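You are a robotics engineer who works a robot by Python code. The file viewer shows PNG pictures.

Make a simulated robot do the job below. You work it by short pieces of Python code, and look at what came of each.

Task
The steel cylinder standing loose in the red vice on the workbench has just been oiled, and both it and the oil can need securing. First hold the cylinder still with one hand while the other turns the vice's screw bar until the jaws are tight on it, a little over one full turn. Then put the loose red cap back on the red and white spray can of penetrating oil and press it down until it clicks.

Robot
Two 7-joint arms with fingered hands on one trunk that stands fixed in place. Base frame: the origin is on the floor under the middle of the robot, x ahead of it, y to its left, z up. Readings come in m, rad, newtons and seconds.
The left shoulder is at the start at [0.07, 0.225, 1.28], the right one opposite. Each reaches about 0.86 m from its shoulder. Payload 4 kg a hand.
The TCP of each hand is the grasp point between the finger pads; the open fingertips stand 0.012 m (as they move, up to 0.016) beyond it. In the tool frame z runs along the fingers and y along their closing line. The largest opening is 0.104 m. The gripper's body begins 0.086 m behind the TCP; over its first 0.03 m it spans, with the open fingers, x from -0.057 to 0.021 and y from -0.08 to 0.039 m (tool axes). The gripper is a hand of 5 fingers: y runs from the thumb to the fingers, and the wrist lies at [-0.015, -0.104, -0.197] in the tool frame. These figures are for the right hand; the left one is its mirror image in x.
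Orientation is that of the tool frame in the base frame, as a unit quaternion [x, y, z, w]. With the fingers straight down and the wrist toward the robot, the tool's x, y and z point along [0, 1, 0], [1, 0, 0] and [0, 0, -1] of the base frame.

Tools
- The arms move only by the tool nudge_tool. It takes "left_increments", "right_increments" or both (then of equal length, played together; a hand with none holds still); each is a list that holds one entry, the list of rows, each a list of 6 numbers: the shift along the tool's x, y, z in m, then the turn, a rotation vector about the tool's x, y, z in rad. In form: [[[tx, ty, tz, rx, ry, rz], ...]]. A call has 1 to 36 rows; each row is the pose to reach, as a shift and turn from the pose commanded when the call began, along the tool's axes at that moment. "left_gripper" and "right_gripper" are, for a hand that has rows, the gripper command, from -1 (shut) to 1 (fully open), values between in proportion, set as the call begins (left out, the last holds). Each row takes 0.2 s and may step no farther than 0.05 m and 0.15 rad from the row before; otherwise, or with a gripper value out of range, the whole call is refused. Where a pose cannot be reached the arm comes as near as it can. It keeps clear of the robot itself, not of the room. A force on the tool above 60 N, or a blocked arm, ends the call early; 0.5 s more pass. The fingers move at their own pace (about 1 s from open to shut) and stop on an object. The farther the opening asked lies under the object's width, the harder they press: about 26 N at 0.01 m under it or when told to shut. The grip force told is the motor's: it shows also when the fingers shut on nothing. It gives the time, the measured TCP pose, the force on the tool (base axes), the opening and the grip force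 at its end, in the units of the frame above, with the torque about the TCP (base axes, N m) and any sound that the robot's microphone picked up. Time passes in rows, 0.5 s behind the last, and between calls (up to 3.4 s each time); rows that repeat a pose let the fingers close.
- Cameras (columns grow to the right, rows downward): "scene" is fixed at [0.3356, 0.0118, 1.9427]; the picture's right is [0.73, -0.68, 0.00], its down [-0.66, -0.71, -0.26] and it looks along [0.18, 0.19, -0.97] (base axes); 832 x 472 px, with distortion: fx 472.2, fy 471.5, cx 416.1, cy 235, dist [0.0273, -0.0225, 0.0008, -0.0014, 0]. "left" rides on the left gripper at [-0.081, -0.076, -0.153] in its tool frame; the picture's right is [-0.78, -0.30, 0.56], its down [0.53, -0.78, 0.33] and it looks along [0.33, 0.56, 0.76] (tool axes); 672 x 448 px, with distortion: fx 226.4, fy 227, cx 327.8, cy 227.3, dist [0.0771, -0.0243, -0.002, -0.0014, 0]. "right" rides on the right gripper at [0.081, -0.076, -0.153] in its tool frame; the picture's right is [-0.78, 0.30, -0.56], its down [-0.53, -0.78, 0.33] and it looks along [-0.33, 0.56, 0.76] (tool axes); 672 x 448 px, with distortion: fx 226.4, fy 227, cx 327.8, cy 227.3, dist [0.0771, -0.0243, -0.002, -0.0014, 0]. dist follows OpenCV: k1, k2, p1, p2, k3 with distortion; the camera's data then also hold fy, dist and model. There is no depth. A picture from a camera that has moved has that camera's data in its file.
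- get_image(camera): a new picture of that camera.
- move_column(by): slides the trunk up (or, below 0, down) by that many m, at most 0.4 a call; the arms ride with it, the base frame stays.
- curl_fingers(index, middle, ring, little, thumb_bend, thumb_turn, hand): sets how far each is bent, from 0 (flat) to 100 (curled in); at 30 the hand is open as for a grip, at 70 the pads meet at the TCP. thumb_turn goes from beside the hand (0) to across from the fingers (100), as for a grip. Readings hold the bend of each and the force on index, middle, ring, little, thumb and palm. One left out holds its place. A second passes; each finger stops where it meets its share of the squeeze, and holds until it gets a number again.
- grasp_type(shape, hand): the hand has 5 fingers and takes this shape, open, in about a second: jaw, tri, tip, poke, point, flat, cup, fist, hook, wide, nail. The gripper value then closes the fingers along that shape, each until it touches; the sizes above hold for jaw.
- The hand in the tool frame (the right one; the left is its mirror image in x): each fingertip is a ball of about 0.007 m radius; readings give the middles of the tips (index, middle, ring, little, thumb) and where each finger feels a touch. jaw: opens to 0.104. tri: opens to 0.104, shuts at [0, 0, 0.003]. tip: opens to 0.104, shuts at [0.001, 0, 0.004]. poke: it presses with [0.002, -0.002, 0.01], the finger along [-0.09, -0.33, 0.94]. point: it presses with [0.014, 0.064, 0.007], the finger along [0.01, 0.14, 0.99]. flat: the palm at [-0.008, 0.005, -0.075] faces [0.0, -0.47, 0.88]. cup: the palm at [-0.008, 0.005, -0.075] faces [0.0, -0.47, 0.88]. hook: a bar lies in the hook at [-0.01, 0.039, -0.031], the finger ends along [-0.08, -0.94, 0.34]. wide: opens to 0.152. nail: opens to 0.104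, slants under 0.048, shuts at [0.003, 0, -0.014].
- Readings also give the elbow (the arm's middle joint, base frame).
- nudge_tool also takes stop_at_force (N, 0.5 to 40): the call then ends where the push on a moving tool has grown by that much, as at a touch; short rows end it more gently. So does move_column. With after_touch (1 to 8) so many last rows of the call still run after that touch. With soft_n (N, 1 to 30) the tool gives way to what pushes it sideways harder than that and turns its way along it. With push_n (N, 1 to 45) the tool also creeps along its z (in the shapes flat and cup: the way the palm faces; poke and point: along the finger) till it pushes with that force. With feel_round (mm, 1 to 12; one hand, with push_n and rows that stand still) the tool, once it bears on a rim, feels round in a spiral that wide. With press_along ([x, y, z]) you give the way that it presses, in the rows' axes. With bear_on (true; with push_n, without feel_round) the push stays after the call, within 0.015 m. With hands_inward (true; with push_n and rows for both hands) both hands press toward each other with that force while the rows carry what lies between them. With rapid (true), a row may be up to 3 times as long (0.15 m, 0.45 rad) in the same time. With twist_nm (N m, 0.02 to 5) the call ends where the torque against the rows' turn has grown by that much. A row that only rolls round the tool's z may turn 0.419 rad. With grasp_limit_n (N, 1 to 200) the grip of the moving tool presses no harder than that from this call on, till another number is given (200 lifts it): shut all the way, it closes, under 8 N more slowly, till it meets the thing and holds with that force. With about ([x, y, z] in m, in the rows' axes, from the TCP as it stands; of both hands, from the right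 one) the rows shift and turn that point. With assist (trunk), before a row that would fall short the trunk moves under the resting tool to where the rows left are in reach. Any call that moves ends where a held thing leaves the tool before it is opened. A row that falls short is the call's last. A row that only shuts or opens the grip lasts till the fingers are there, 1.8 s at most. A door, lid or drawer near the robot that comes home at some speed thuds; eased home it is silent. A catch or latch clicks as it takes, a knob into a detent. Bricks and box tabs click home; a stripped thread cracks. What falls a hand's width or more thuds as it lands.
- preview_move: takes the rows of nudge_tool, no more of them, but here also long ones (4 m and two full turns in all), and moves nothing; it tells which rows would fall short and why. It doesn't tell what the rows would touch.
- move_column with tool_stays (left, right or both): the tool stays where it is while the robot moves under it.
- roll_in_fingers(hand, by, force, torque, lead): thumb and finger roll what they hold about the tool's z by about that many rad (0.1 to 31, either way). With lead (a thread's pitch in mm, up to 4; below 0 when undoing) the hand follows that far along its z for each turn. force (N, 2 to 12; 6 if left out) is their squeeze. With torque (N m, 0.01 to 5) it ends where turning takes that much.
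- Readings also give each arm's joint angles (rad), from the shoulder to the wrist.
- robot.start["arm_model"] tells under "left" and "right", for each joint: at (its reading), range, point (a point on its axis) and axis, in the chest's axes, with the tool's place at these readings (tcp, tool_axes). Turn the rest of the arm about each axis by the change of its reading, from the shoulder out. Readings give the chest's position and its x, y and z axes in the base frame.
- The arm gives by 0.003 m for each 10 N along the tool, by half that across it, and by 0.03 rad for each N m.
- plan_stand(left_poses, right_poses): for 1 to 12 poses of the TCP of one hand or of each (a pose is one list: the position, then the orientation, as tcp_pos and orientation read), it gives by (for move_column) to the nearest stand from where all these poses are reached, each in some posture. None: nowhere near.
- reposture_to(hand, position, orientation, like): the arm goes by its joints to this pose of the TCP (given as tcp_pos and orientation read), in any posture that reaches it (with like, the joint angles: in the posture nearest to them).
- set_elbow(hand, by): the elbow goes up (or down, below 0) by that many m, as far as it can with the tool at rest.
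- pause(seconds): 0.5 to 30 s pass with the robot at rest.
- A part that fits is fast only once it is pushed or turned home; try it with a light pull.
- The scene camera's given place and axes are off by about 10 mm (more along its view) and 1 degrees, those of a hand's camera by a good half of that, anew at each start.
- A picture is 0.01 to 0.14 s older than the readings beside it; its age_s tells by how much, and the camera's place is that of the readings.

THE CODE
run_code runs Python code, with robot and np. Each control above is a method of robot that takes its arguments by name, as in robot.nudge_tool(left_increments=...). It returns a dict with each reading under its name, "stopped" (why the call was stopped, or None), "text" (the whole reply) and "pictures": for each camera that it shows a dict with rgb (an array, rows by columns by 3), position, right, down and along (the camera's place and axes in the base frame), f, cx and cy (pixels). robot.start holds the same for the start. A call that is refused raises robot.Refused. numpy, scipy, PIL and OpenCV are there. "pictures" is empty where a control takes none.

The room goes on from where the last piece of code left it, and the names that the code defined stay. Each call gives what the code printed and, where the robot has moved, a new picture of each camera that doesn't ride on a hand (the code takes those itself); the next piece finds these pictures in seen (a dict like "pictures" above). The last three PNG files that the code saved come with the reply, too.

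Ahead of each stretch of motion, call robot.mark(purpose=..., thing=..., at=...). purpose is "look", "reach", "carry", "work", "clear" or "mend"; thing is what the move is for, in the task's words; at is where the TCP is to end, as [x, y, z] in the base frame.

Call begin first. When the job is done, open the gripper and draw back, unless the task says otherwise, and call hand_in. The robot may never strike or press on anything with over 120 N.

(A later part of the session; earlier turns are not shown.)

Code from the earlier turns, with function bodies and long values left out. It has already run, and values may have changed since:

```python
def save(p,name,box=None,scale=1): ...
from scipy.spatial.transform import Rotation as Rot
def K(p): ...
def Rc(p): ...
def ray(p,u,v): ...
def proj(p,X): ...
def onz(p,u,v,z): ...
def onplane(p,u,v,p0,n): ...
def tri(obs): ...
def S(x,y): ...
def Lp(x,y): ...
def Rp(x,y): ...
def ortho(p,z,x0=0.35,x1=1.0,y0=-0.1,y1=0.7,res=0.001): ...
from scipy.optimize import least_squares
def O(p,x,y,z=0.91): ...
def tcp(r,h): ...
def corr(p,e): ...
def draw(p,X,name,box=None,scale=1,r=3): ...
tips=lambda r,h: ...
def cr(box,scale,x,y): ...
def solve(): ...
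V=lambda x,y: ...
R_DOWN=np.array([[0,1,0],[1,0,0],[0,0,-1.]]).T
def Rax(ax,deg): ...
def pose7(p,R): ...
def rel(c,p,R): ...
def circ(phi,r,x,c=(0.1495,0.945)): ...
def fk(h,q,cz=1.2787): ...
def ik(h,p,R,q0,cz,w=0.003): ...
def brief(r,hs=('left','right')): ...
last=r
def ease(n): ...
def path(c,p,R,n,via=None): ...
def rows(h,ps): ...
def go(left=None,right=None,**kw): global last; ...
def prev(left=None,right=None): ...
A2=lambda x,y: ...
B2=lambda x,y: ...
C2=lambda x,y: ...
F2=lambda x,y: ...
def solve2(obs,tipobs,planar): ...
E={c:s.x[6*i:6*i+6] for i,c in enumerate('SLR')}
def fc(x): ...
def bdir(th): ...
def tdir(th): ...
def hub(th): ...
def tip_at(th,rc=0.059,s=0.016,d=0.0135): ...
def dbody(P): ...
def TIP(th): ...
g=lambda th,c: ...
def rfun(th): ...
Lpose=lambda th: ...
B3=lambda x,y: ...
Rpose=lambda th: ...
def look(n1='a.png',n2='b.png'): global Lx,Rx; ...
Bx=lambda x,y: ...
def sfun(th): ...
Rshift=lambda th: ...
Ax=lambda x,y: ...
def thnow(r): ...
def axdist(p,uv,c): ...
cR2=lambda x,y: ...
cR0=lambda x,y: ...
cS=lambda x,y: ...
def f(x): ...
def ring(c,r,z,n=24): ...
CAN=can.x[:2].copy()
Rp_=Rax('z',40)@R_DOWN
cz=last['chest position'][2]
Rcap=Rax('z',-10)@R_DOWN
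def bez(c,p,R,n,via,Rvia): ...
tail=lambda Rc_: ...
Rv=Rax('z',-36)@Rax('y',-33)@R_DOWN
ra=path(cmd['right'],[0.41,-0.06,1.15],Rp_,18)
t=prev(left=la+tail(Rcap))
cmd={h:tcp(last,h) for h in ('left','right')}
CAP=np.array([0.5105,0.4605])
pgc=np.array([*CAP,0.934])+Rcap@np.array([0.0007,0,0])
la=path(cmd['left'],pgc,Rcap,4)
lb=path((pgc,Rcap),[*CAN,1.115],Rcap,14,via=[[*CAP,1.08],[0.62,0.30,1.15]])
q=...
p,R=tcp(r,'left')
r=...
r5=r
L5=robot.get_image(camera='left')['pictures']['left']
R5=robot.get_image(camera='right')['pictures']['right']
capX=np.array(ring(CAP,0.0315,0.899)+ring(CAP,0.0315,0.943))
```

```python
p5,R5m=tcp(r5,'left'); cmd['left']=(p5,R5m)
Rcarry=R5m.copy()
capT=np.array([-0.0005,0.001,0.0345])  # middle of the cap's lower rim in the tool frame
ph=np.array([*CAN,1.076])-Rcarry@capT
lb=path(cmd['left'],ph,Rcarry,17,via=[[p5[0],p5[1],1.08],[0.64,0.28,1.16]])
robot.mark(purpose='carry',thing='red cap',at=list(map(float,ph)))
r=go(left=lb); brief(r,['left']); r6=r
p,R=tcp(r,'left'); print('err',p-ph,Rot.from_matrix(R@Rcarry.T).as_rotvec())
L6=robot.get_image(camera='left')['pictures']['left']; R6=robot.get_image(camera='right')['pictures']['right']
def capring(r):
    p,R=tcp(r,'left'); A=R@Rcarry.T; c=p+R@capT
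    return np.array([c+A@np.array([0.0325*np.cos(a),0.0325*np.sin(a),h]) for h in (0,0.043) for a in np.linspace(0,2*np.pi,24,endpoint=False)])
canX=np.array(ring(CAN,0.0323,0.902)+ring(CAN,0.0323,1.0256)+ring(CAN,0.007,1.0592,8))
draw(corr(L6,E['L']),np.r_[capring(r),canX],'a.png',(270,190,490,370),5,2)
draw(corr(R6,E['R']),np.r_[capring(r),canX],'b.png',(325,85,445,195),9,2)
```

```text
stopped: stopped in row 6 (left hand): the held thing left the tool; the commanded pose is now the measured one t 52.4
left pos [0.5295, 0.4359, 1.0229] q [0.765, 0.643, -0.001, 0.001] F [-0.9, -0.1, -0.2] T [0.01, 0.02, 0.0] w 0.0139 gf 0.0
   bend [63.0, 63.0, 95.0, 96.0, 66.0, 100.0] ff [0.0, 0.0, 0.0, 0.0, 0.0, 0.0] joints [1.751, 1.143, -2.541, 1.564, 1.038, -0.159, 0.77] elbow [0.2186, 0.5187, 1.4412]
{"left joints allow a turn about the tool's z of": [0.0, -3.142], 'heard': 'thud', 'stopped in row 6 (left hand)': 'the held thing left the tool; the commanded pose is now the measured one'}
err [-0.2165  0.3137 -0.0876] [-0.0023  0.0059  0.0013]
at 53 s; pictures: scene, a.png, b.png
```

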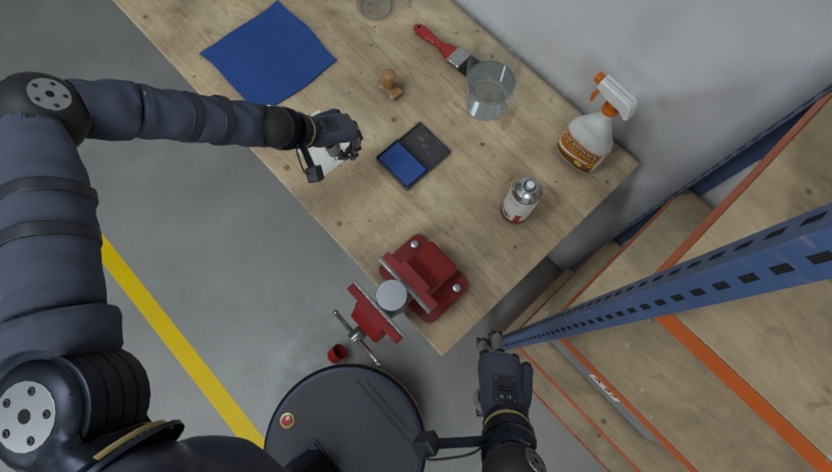

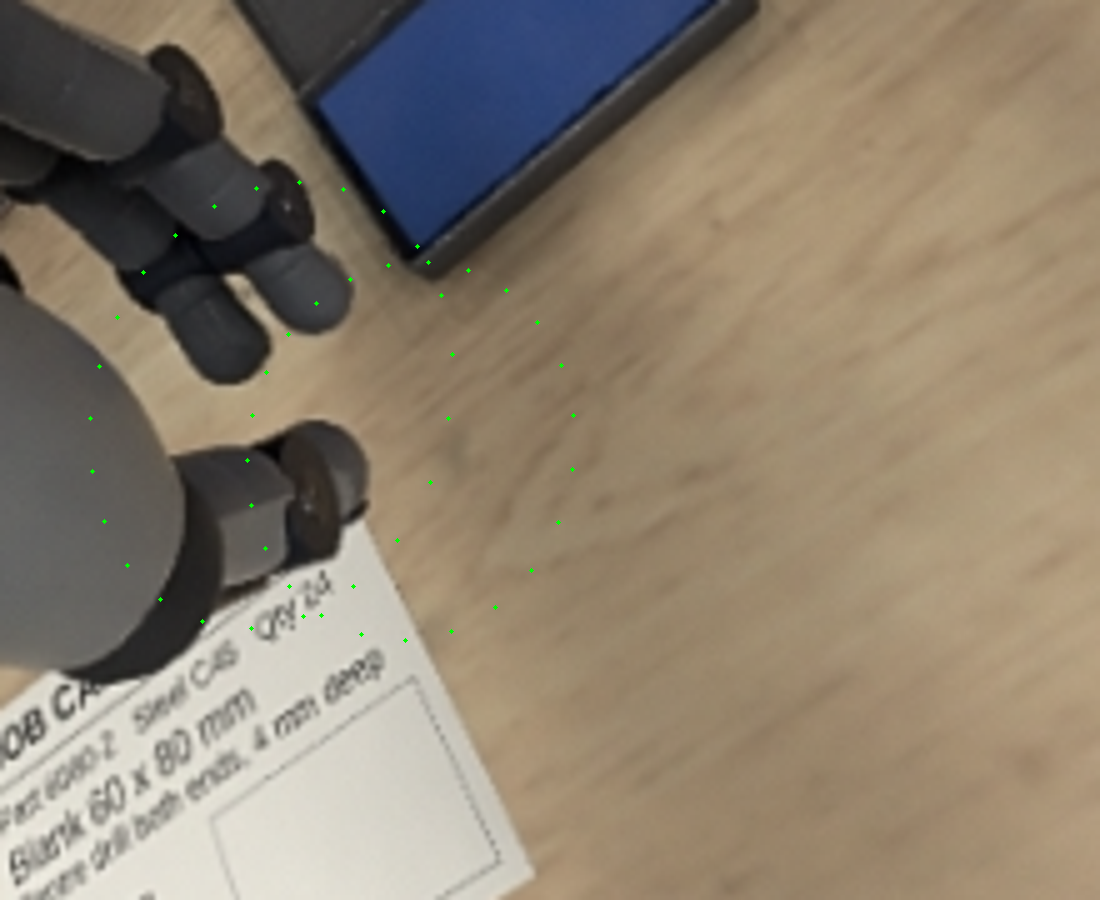

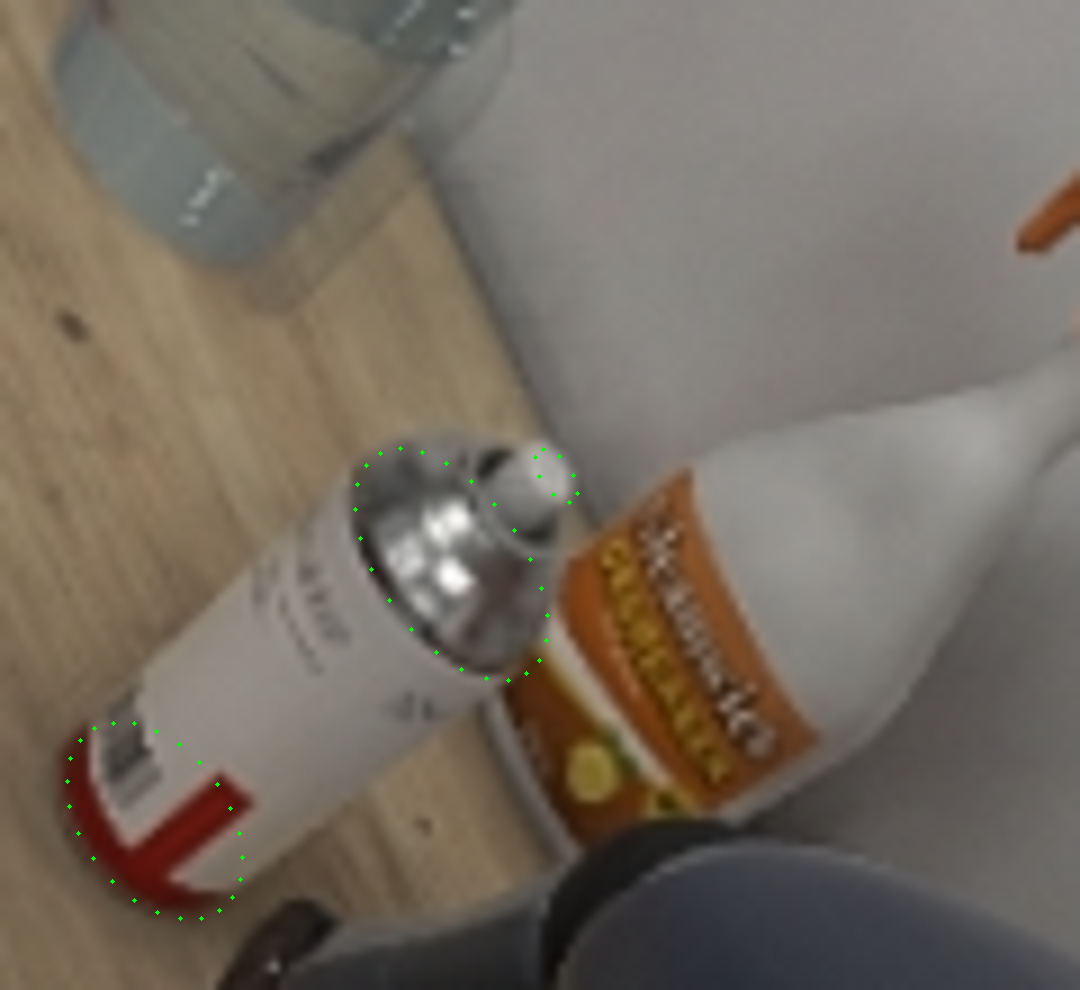

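```python
print(r6['text'])
S7=robot.get_image(camera='scene')['pictures']['scene']
L7=robot.get_image(camera='left')['pictures']['left']; R7=robot.get_image(camera='right')['pictures']['right']
save(S7,'a.png',(280,300,400,400),9); save(L7,'b.png',None,2); save(R7,'c.png',None,2)
print(onz(corr(S7,E['S']),338,353,0.03))
```

```text
time: 52.4
left_tcp_pos: [0.5295, 0.4359, 1.0229]
left_orientation: [0.765, 0.643, -0.001, 0.001]
left_wrist_force: [-0.9, -0.1, -0.2]
left_ft_torque: [0.01, 0.02, 0.0]
left_grip_width: 0.0139
left_finger_force: 0.0
left_shape: tri
left_bend: [63.0, 63.0, 95.0, 96.0, 66.0, 100.0]
left_finger forces: [0.0, 0.0, 0.0, 0.0, 0.0, 0.0]
left_fingertips: [[-0.0097, 0.0155, 0.0035], [0.0092, 0.0169, 0.0031], [0.0251, -0.007, -0.0569], [0.036, -0.0079, -0.0618], [0.0001, -0.0128, 0.0027]]
left_joint angles: [1.751, 1.143, -2.541, 1.564, 1.038, -0.159, 0.77]
left_elbow: [0.2186, 0.5187, 1.4412]
right_tcp_pos: [0.4112, -0.06, 1.15]
right_orientation: [0.42, 0.907, 0.002, -0.002]
right_wrist_force: [0.3, 0.0, 0.1]
right_ft_torque: [-0.03, 0.03, 0.04]
right_grip_width: 0.089
right_finger_force: 0.1
right_shape: tri
right_bend: [36.0, 36.0, 95.0, 96.0, 35.0, 98.0]
right_finger forces: [0.0, 0.0, 0.0, 0.1, 0.0, 0.0]
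right_fingertips: [[0.0088, 0.0508, 0.0034], [-0.0084, 0.0509, 0.0038], [-0.0252, -0.0068, -0.0556], [-0.0362, -0.0079, -0.0621], [-0.0001, -0.0518, 0.0031]]
right_joint angles: [1.353, 0.803, -1.66, 2.311, -2.374, 1.075, -2.164]
right_elbow: [0.3053, -0.4478, 1.3758]
left joints allow a turn about the tool's z of: [0.0, -3.142]
trunk travel left (down, up): [-0.925, 0.015]
chest position: [0.0005, 0.0027, 1.4313]
chest axes: [[1.0, 0.0, -0.0004], [0.0, 1.0, -0.001], [0.0004, 0.001, 1.0]]
heard: thud
stopped in row 6 (left hand): the held thing left the tool; the commanded pose is now the measured one
[0.1581 0.2761 0.03  ]
at 54 s; pictures: a.png, b.png, c.png
```

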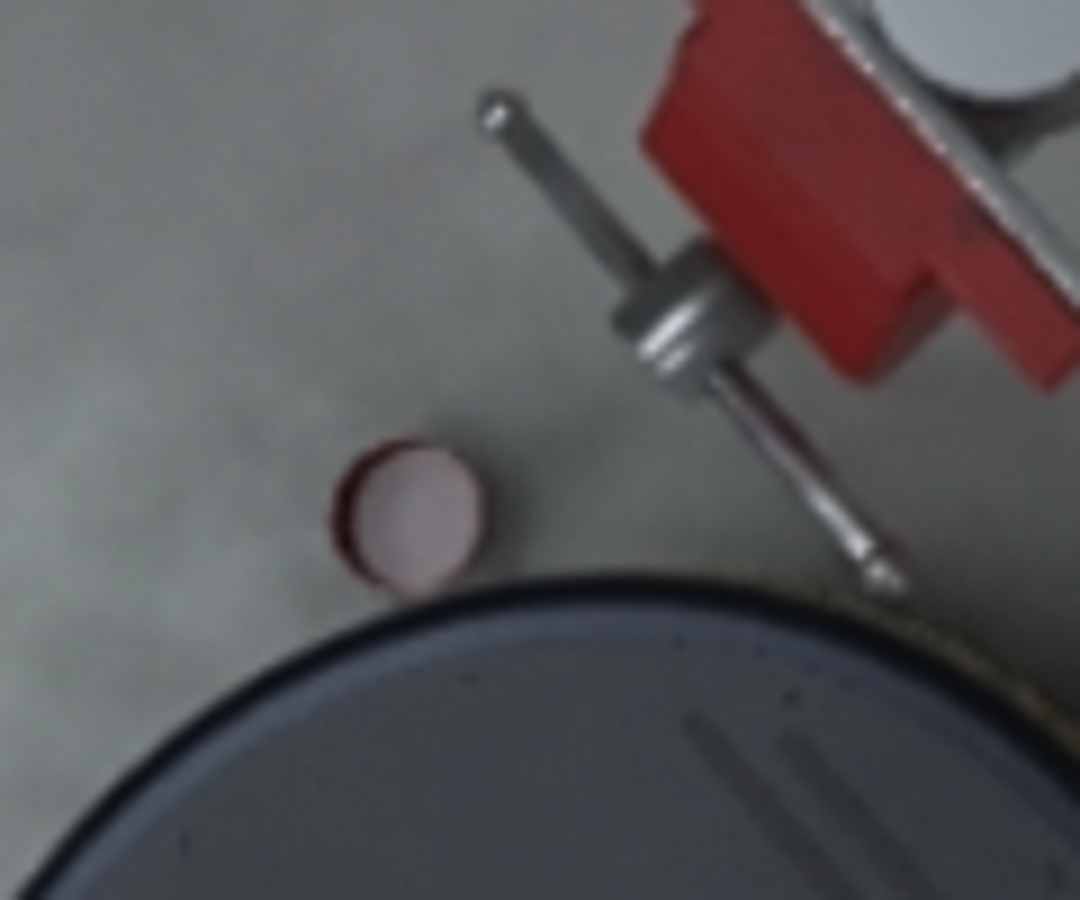

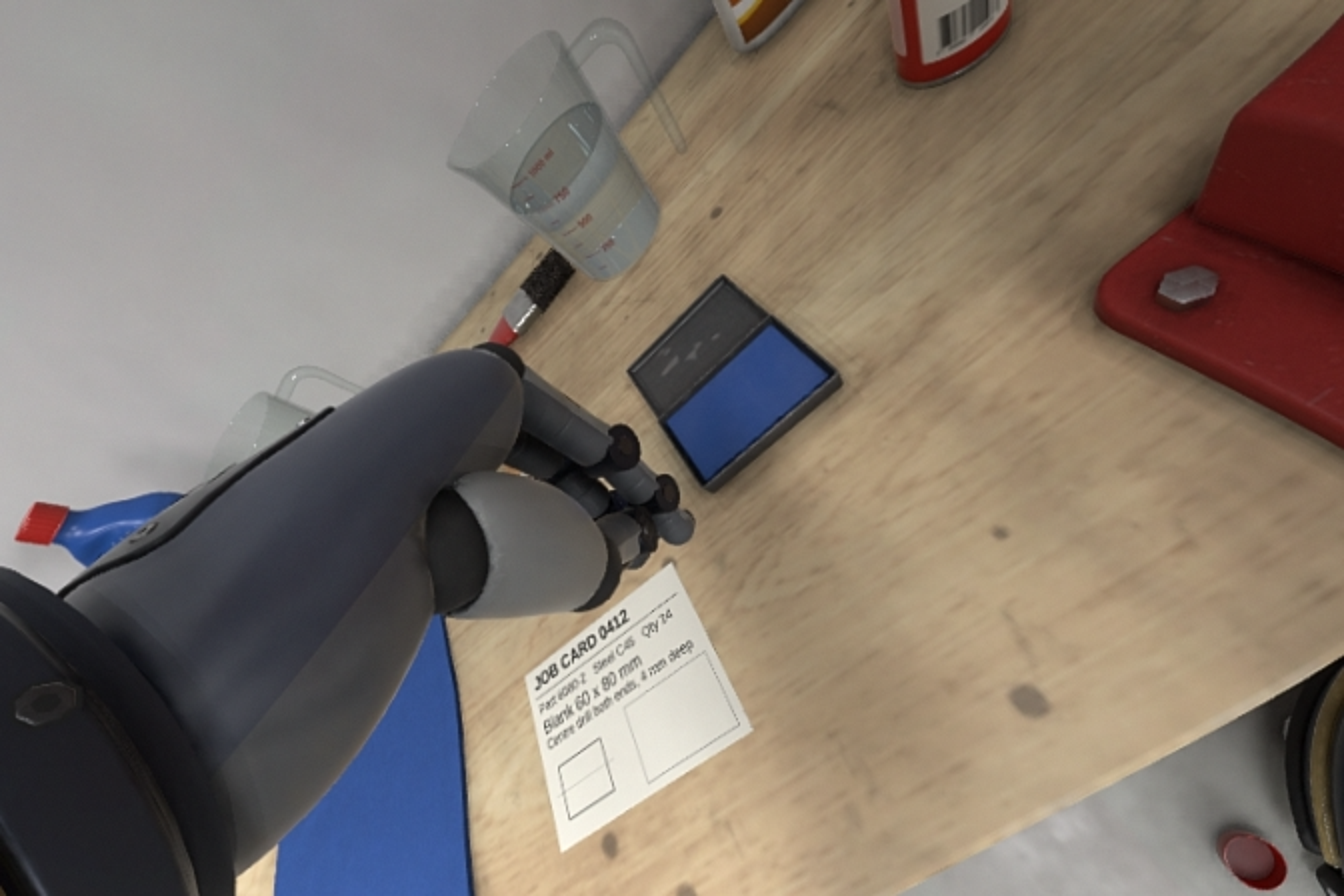

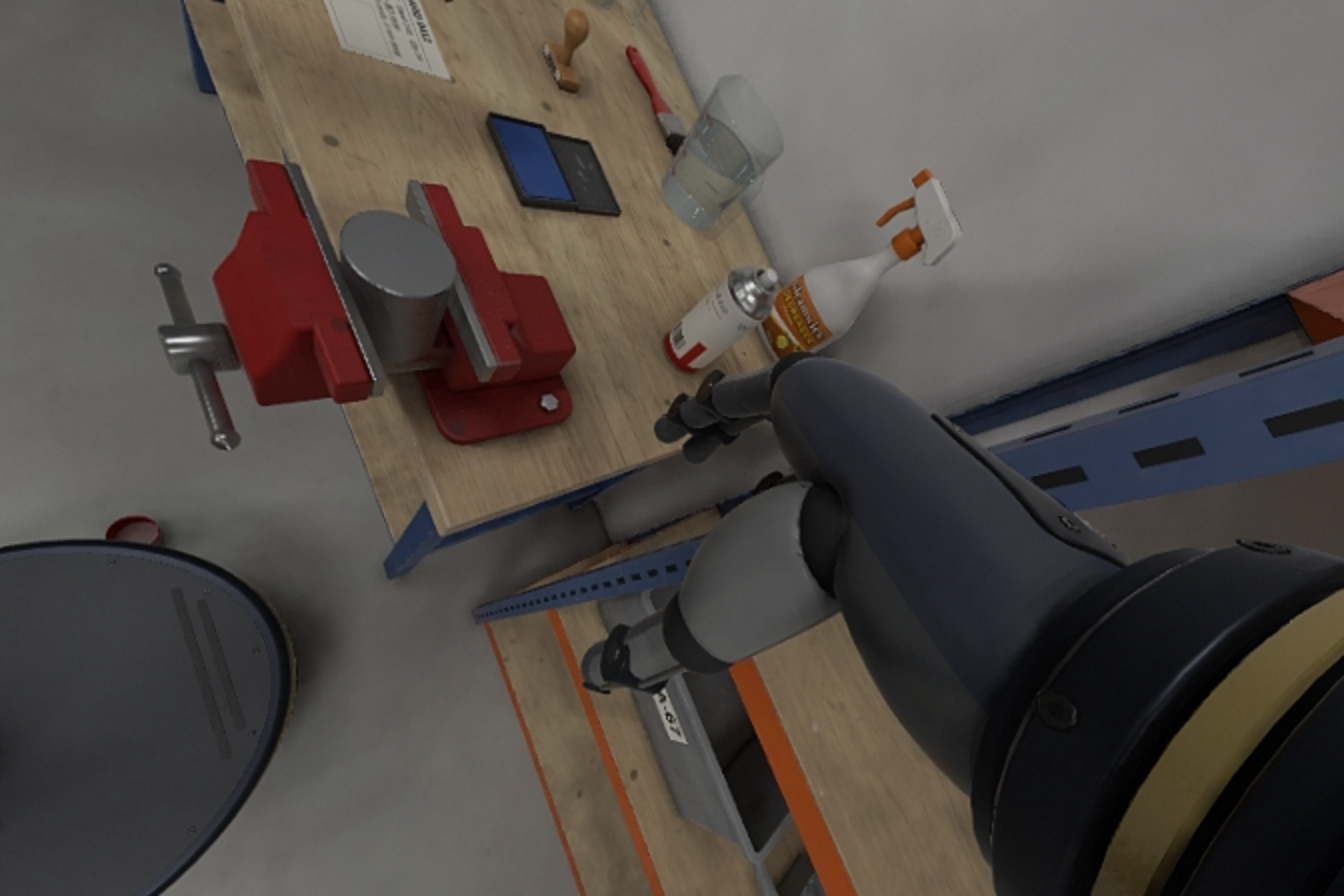

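```python
S8=robot.get_image(camera='scene')['pictures']['scene']
L8=robot.get_image(camera='left')['pictures']['left']; R8=robot.get_image(camera='right')['pictures']['right']
S8c,L8c,R8c=corr(S8,E['S']),corr(L8,E['L']),corr(R8,E['R'])
save(S8,'a.png',(250,330,440,472),6); save(L8,'b.png',(580,320,672,448),7); save(R8,'c.png',(0,240,160,448),5)
print(tri([(S8c,*cr((280,300),9,408,517)),(L8c,*F2(1252,860))]))
print(onz(S8c,*cr((280,300),9,408,517),0.05),onz(L8c,*F2(1252,860),0.05))
bs=[(272,420),(285,393),(310,373),(345,364),(385,371),(410,391),(424,425),(425,460)]
for z in (0.15,0.2,0.25,0.3,0.35):
    P=np.array([onz(S8c,u,v,z) for u,v in bs]); f=least_squares(lambda x:np.linalg.norm(P[:,:2]-x[:2],axis=1)-x[2],[0,0,0.25])
    Q=np.array([onz(R8c,*F2(u,v),z) for u,v in [(10,546),(100,540),(190,556),(260,600),(293,680),(275,760),(220,838),(160,890)]]); f2=least_squares(lambda x:np.linalg.norm(Q[:,:2]-x[:2],axis=1)-x[2],[0,0,0.25])
    print(z,f.x,f2.x)
```

```text
(array([0.11  , 0.3013, 0.0158]), [0.0005, 0.0005])
[0.1137 0.2965 0.05  ] [0.1204 0.3031 0.05  ]
0.15 [-0.0109  0.0033  0.2787] [-0.0236  0.0045  0.2878]
0.2 [-0.0011  0.0036  0.2709] [-0.0095  0.0021  0.2754]
0.25 [0.0088 0.0039 0.263 ] [ 0.0046 -0.0003  0.2629]
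0.3 [0.0187 0.0042 0.2552] [ 0.0187 -0.0028  0.2504]
0.35 [0.0286 0.0045 0.2474] [ 0.0329 -0.0052  0.238 ]
at 54 s; pictures: a.png, b.png, c.png
```

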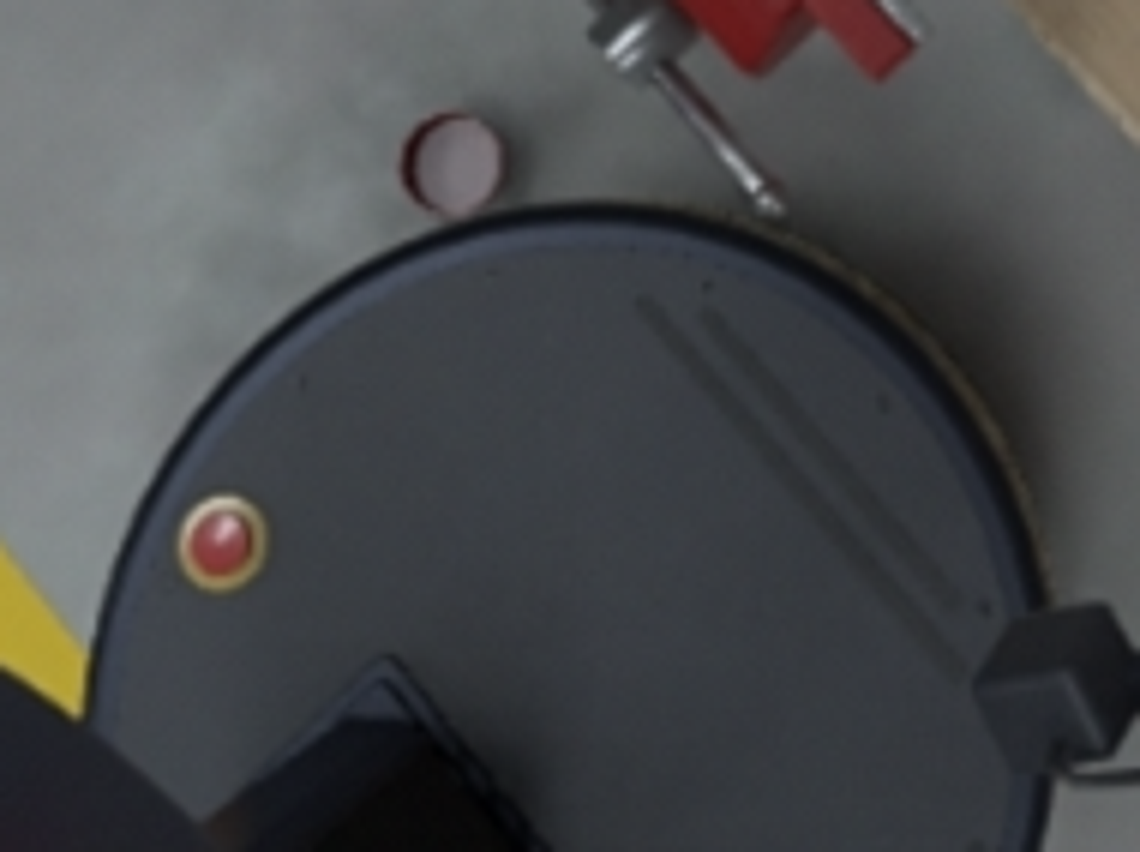

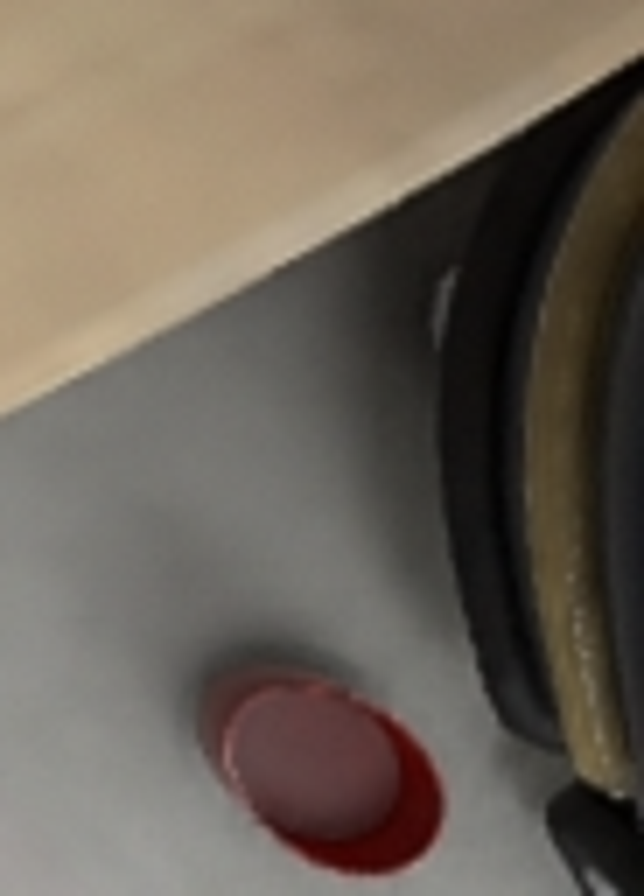

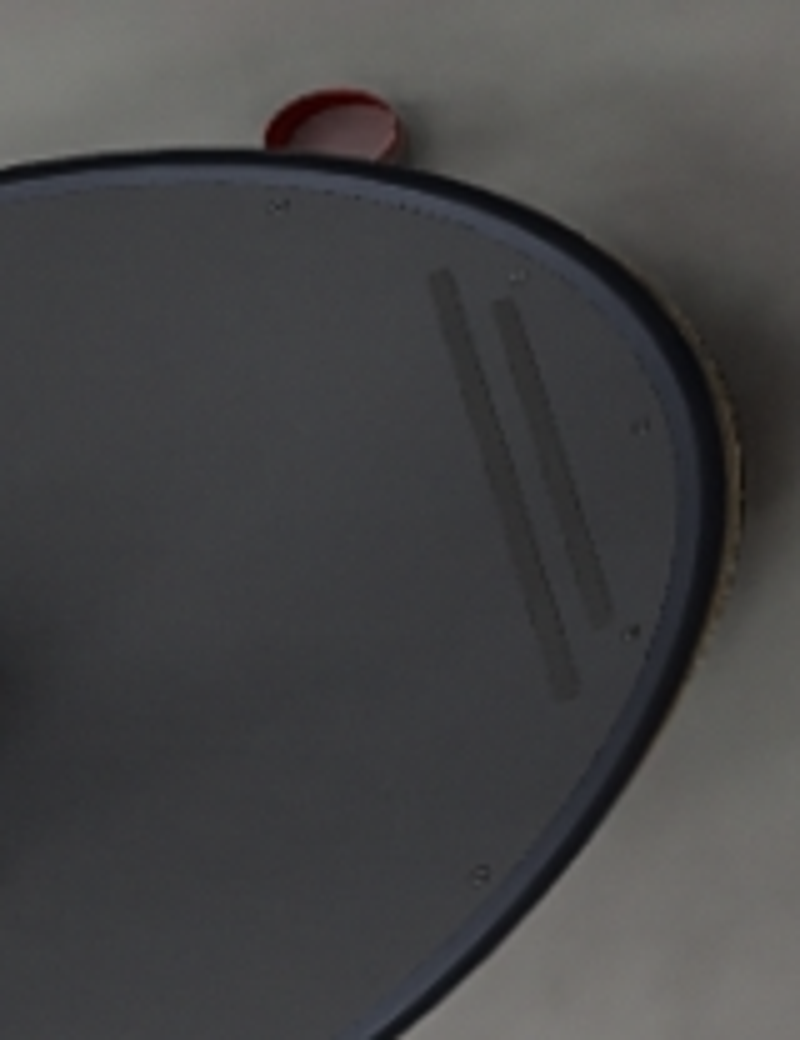

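```python
CF=np.array([0.113,0.298])
az=np.degrees(np.arctan2(CF[1],CF[0]))
for t1 in (30,35,40):
  for dyaw in (0,):
    Rf=Rax('z',az-90+dyaw)@Rax('x',-t1)@R_DOWN
    pf=np.array([*CF,0.033])
    print(t1,robot.plan_stand(left_poses=[pose7(pf,Rf),pose7(pf-0.12*Rf[:,2],Rf)])['text'])
Rf=Rax('z',az-90)@Rax('x',-35)@R_DOWN
cmd={h:tcp(last,h) for h in ('left','right')}
for drop in (0.75,0.8):
    pp=pf-0.13*Rf[:,2]+[0,0,drop]
    la=path(cmd['left'],pp,Rf,14,via=[[0.25,0.44,1.06]])
    print(pp); prev(left=la+[(pf+[0,0,drop],Rf)])
    q=np.array(last['left_joint angles'])
    for p_,R_ in la+[(pf+[0,0,drop],Rf)]: q,e=ik('left',p_,R_,q,1.43)
    print(q,e,fk('left',q,1.43)[2][3])
ra=path(cmd['right'],[0.36,-0.17,1.15],Rax('z',20)@R_DOWN,14); prev(right=ra)
```

```text
30 by: -0.8
35 by: -0.8
40 by: -0.8
[0.1394 0.3677 0.8895]
every row is in reach
left fingertips at the last pose, as now bent (base frame): [[0.109, 0.291, 0.786], [0.112, 0.309, 0.777], [0.126, 0.351, 0.817], [0.13, 0.363, 0.816], [0.127, 0.295, 0.785]]
[-0.6708  0.6693 -0.2159  1.2403  2.3118 -0.7403 -1.5768] 0.0003058061262318763 [-0.0774  0.4263  1.2132]
[0.1394 0.3677 0.9395]
every row is in reach
left fingertips at the last pose, as now bent (base frame): [[0.109, 0.291, 0.836], [0.112, 0.309, 0.827], [0.126, 0.351, 0.867], [0.13, 0.363, 0.866], [0.127, 0.295, 0.835]]
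[-0.8368  0.7653 -0.145   1.4819  2.3192 -0.6552 -1.4847] 0.0004744123096673727 [-0.0951  0.4514  1.2547]
right hand would fall short: row 10, 11, 12, 13, 14 (row 10: joint 4 at its end (1 is at the shoulder); short by 0.012 m and 0.035 rad; the last pose is in reach with the trunk moved by -0.25 m; with assist the robot looks for a place from which the rows are in reach)
right fingertips at the last pose, as now bent (base frame): [[0.404, -0.145, 1.146], [0.41, -0.162, 1.146], [0.361, -0.197, 1.206], [0.364, -0.209, 1.212], [0.31, -0.189, 1.147]]
at 54 s; pictures: scene
```

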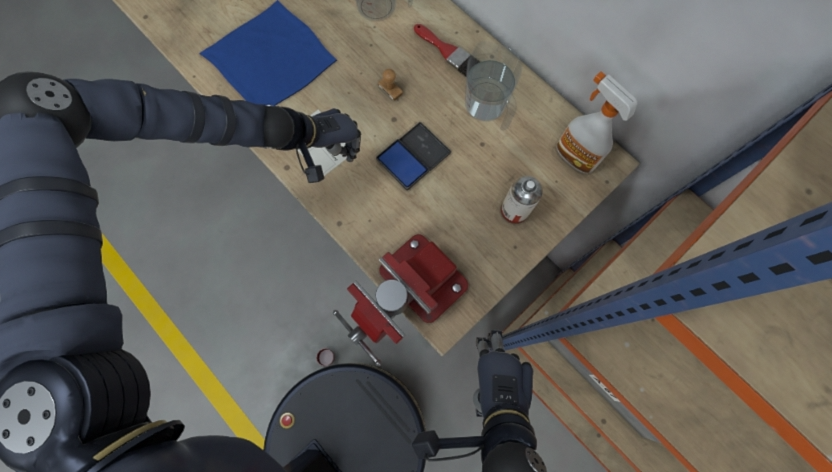

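```python
DROP=0.78
pf=np.array([*CF,0.033])
pp=pf-0.13*Rf[:,2]+[0,0,DROP]
la=path(cmd['left'],pp,Rf,16,via=[[0.25,0.44,1.06]])
ra=path(cmd['right'],[0.40,-0.16,1.11],Rp_,16)
t=prev(left=la,right=ra)
if t.startswith('every'):
    robot.mark(purpose='mend',thing='red cap (fallen to the floor)',at=list(map(float,pp)))
    robot.grasp_type(shape='jaw',hand='left')
    r=go(left=la,right=ra); brief(r); print(r['left_fingertips'])
    for h in ('left','right'): print(h,fk(h,r[h+'_joint angles'],r['chest position'][2])[2][[1,3,5]])
    save(robot.get_image(camera='left')['pictures']['left'],'a.png',None,2)
```

```text
every row is in reach
left fingertips at the last pose, as now bent (base frame): [[0.135, 0.36, 0.923], [0.138, 0.378, 0.914], [0.152, 0.421, 0.954], [0.156, 0.433, 0.952], [0.153, 0.364, 0.922]]
right fingertips at the last pose, as now bent (base frame): [[0.432, -0.121, 1.106], [0.444, -0.135, 1.106], [0.41, -0.185, 1.166], [0.417, -0.195, 1.172], [0.359, -0.194, 1.107]]
stopped: None t 61.2
left pos [0.1397, 0.3655, 0.9198] q [0.784, 0.543, -0.247, 0.171] F [0.0, -0.9, 0.4] T [0.01, -0.02, 0.01] w 0.097 gf 0.1
   bend [32.0, 30.0, 30.0, 30.0, 34.0, 97.0] ff [0.0, 0.1, 0.1, 0.1, 0.0, 0.0] joints [-0.909, 0.518, 0.483, 1.644, 1.81, -1.141, -1.079] elbow [-0.1428, 0.3965, 1.2436]
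right pos [0.3988, -0.1602, 1.1095] q [0.42, 0.907, 0.002, -0.002] F [0.6, 0.0, -0.2] T [0.0, 0.01, 0.03] w 0.089 gf 0.0
   bend [36.0, 36.0, 95.0, 96.0, 35.0, 98.0] ff [0.0, 0.1, 0.0, 0.0, 0.0, 0.0] joints [1.285, 1.155, -1.747, 2.335, -2.4, 0.812, -2.391] elbow [0.2105, -0.522, 1.3859]
{"left joints allow a turn about the tool's z of": [2.269, -2.443], "right joints allow a turn about the tool's z of": [5.76, -0.349]}
[[-0.006, 0.055, 0.0042], [0.0104, 0.059, 0.0046], [0.0272, 0.059, -0.0004], [0.0429, 0.0571, -0.0192], [-0.0002, -0.0597, 0.0011]]
left [[ 0.0698  0.2248  1.4314]
 [-0.1419  0.3963  1.2441]
 [ 0.0855  0.5203  1.0725]]
right [[ 0.0698 -0.2252  1.4313]
 [ 0.2139 -0.5191  1.3853]
 [ 0.33   -0.2415  1.3078]]
at 62 s; pictures: scene, a.png
```

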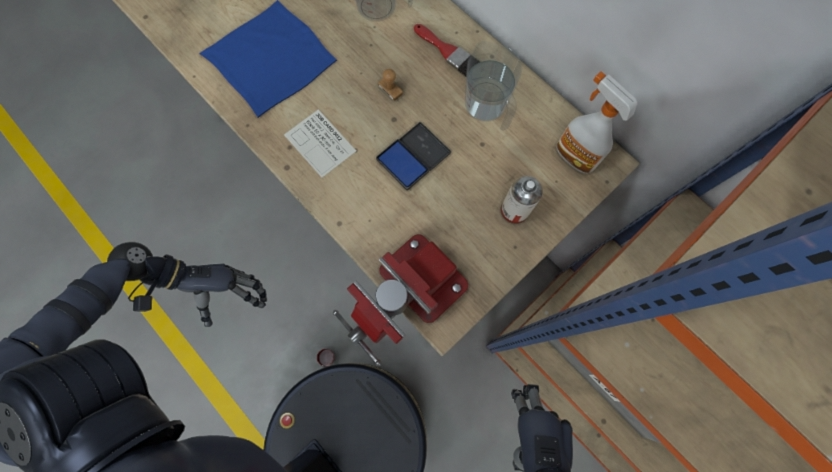

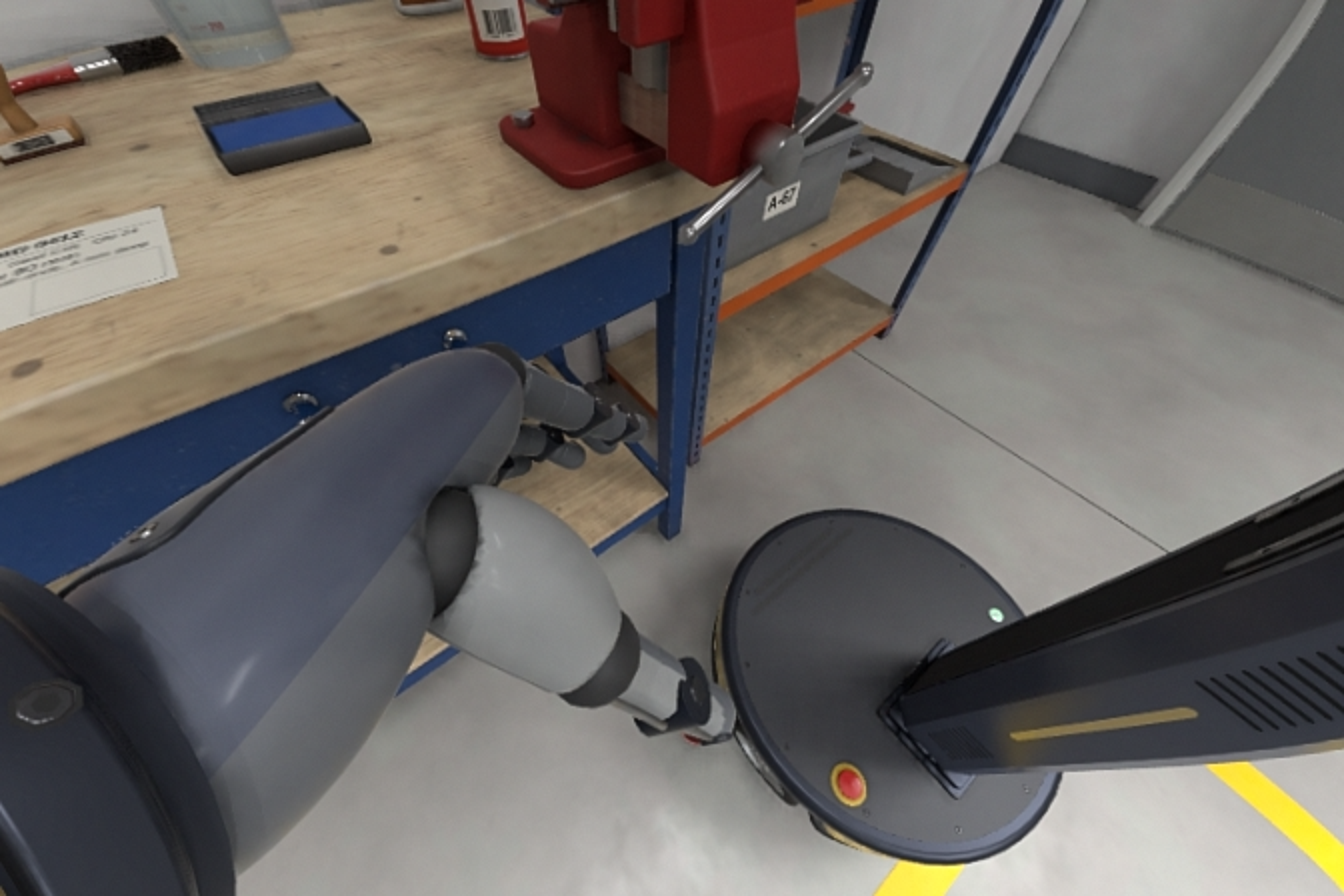

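```python
print('chest front edge seen at',[onz(corr(seen['scene'],E['S']),u,v,1.5) for u,v in ((230,437),(175,420),(270,455))])
robot.mark(purpose='mend',thing='red cap (fallen to the floor)',at=list(map(float,pp-[0,0,DROP])))
r=robot.move_column(by=-0.39); print(r['stopped'],r['left_tcp_pos'],r['right_tcp_pos'],r['left_wrist_force'],r['right_wrist_force'])
if not r['stopped']:
    r=robot.move_column(by=-0.39)
last=r; brief(r); print(r['chest position'])
cmd={h:tcp(last,h) for h in ('left','right')}
L9=robot.get_image(camera='left')['pictures']['left']; r9=r
capX=np.array(ring(CF,0.0325,0.0)+ring(CF,0.0325,0.049))
draw(corr(L9,E['L']),capX,'a.png',None,2,2); draw(corr(L9,E['L']),capX,'b.png',(320,230,480,370),6,2)
```

```text
chest front edge seen at [array([0.1889, 0.0837, 1.5   ]), array([0.163 , 0.1265, 1.5   ]), array([0.2048, 0.0496, 1.5   ])]
None [0.1395, 0.3668, 0.5297] [0.399, -0.1606, 0.721] [0.3, -0.4, 0.6] [-0.5, 0.0, -0.6]
stopped: None t 72.6
left pos [0.1398, 0.3674, 0.1381] q [0.785, 0.542, -0.246, 0.17] F [-0.2, 0.3, -0.3] T [0.0, -0.02, 0.0] w 0.097 gf 0.0
   bend [31.0, 30.0, 30.0, 30.0, 34.0, 97.0] ff [0.0, 0.1, 0.1, 0.0, 0.0, 0.0] joints [-0.908, 0.518, 0.483, 1.644, 1.806, -1.141, -1.077] elbow [-0.1419, 0.3963, 0.4621]
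right pos [0.3998, -0.161, 0.3311] q [0.422, 0.906, 0.001, 0.002] F [0.3, -0.1, -0.2] T [-0.02, 0.01, -0.01] w 0.089 gf 0.1
   bend [36.0, 36.0, 95.0, 96.0, 35.0, 98.0] ff [0.0, 0.0, 0.0, 0.1, 0.1, 0.1] joints [1.283, 1.154, -1.744, 2.342, -2.409, 0.824, -2.379] elbow [0.2109, -0.5192, 0.6042]
[0.0007, -0.0002, 0.6508]
at 73 s; pictures: scene, a.png, b.png
```

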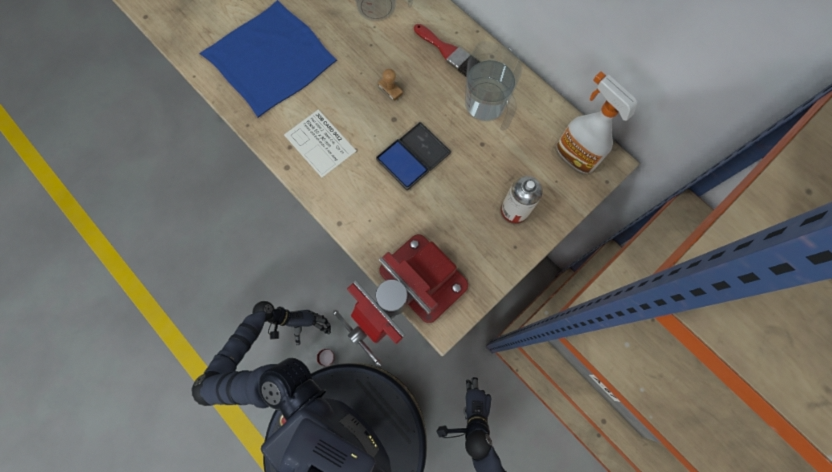

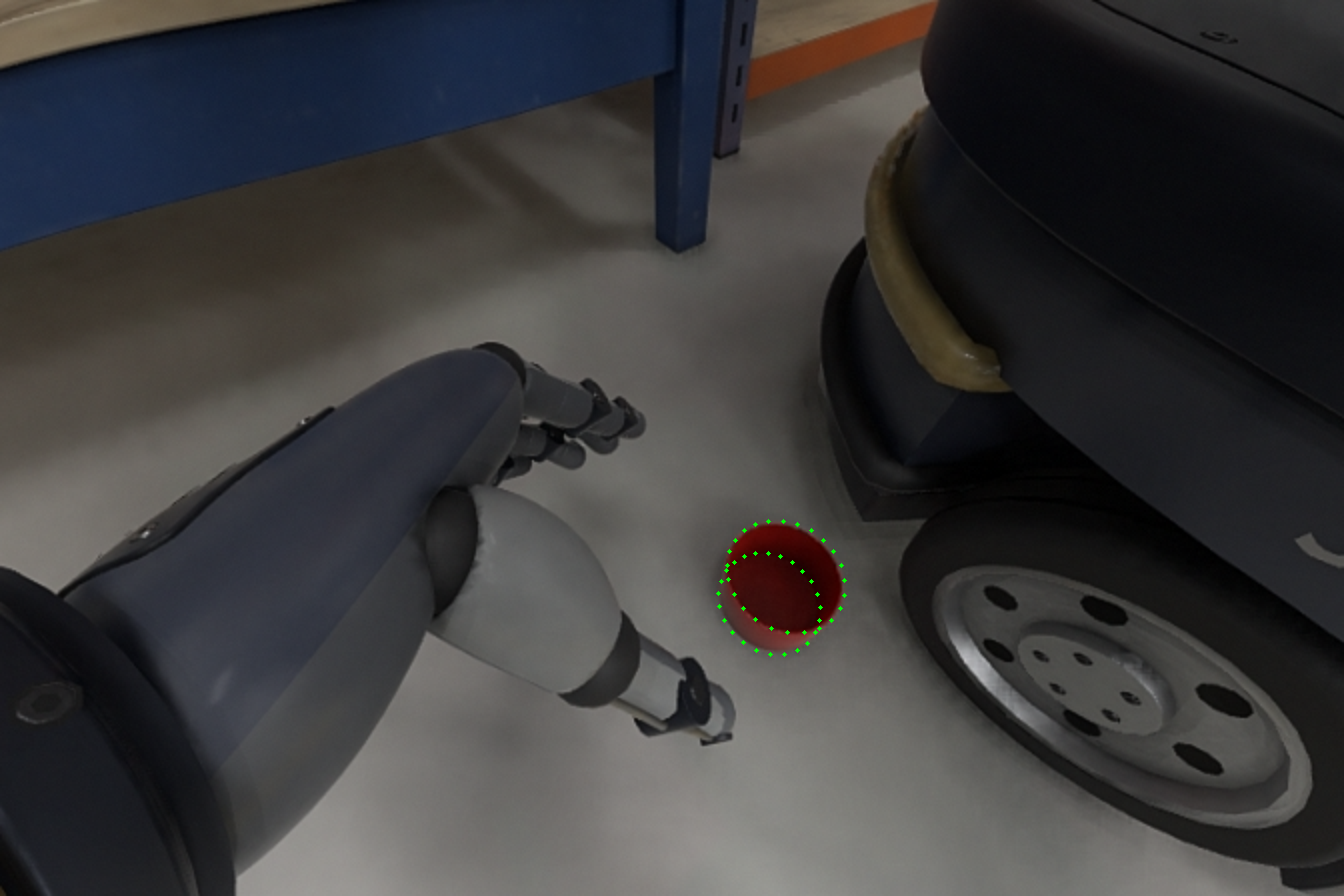

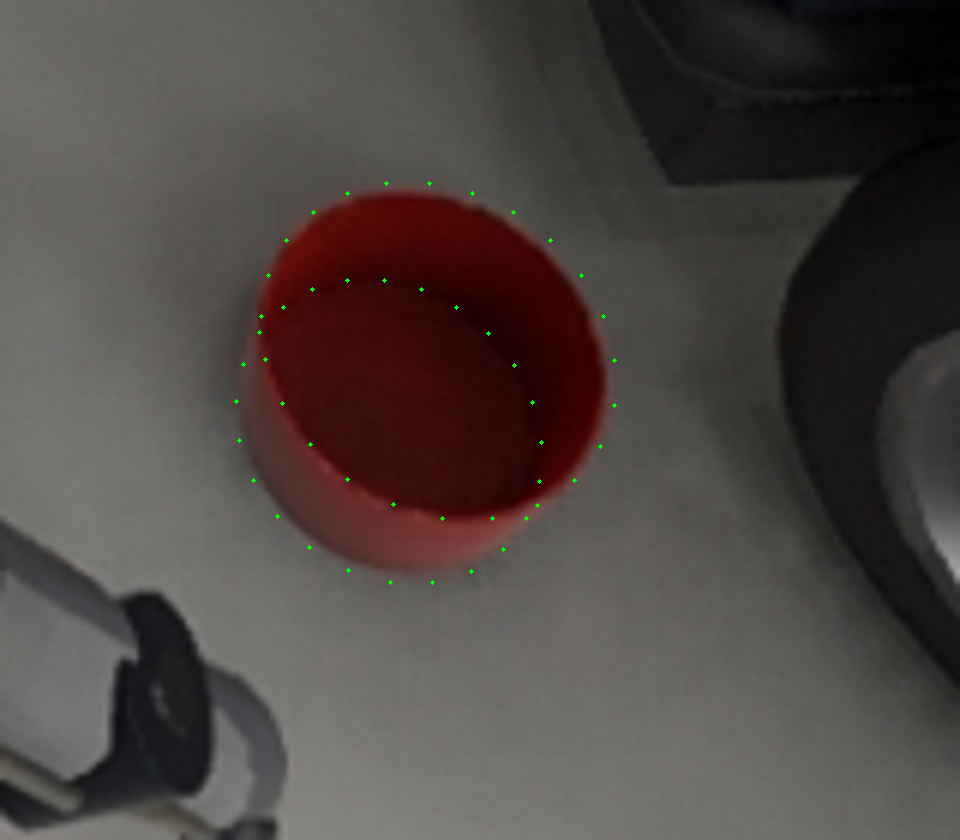

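```python
CF=np.array([0.1128,0.2986]); nF=np.array([*(CF/np.linalg.norm(CF)),0])
pf=np.array([*CF,0.033])-0.005*nF
la=path(cmd['left'],pf,Rf,8)
t=prev(left=la)
if t.startswith('every'):
    robot.mark(purpose='mend',thing='red cap (fallen to the floor)',at=list(map(float,pf)))
    r=go(left=la,left_gripper=0.8); brief(r,['left']); print(r['left_fingertips'])
    p,R=tcp(r,'left'); print('err',p-pf,Rot.from_matrix(R@Rf.T).as_rotvec())
    La=robot.get_image(camera='left')['pictures']['left']; ra_=r
    capX=np.array(ring(CF,0.032,0.004)+ring(CF,0.032,0.048))
    draw(corr(La,E['L']),np.r_[capX,tips(r,'left')],'a.png',(220,160,440,380),5,2)
```

```text
every row is in reach
left fingertips at the last pose, as now bent (base frame): [[0.162, 0.267, 0.035], [0.168, 0.279, 0.024], [0.174, 0.294, 0.018], [0.181, 0.316, 0.025], [0.055, 0.314, 0.033]]
stopped: None t 77.2
left pos [0.1113, 0.292, 0.0339] q [0.785, 0.542, -0.246, 0.17] F [0.0, -0.2, 0.7] T [-0.01, -0.01, 0.03] w 0.0919 gf 0.1
   bend [35.0, 34.0, 34.0, 35.0, 34.0, 98.0] ff [0.0, 0.0, 0.0, 0.1, 0.0, 0.0] joints [-0.757, 0.34, 0.293, 1.407, 1.698, -1.04, -1.3] elbow [-0.1259, 0.339, 0.411]
{"left joints allow a turn about the tool's z of": [0.524, -0.698]}
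[[-0.0059, 0.0539, 0.0047], [0.0101, 0.0532, 0.0043], [0.0281, 0.0542, -0.0001], [0.0435, 0.0524, -0.0162], [0.0007, -0.0544, 0.003]]
err [ 0.0003 -0.0019  0.0009] [ 0.003  -0.0014  0.0003]
at 77 s; pictures: scene, a.png
```

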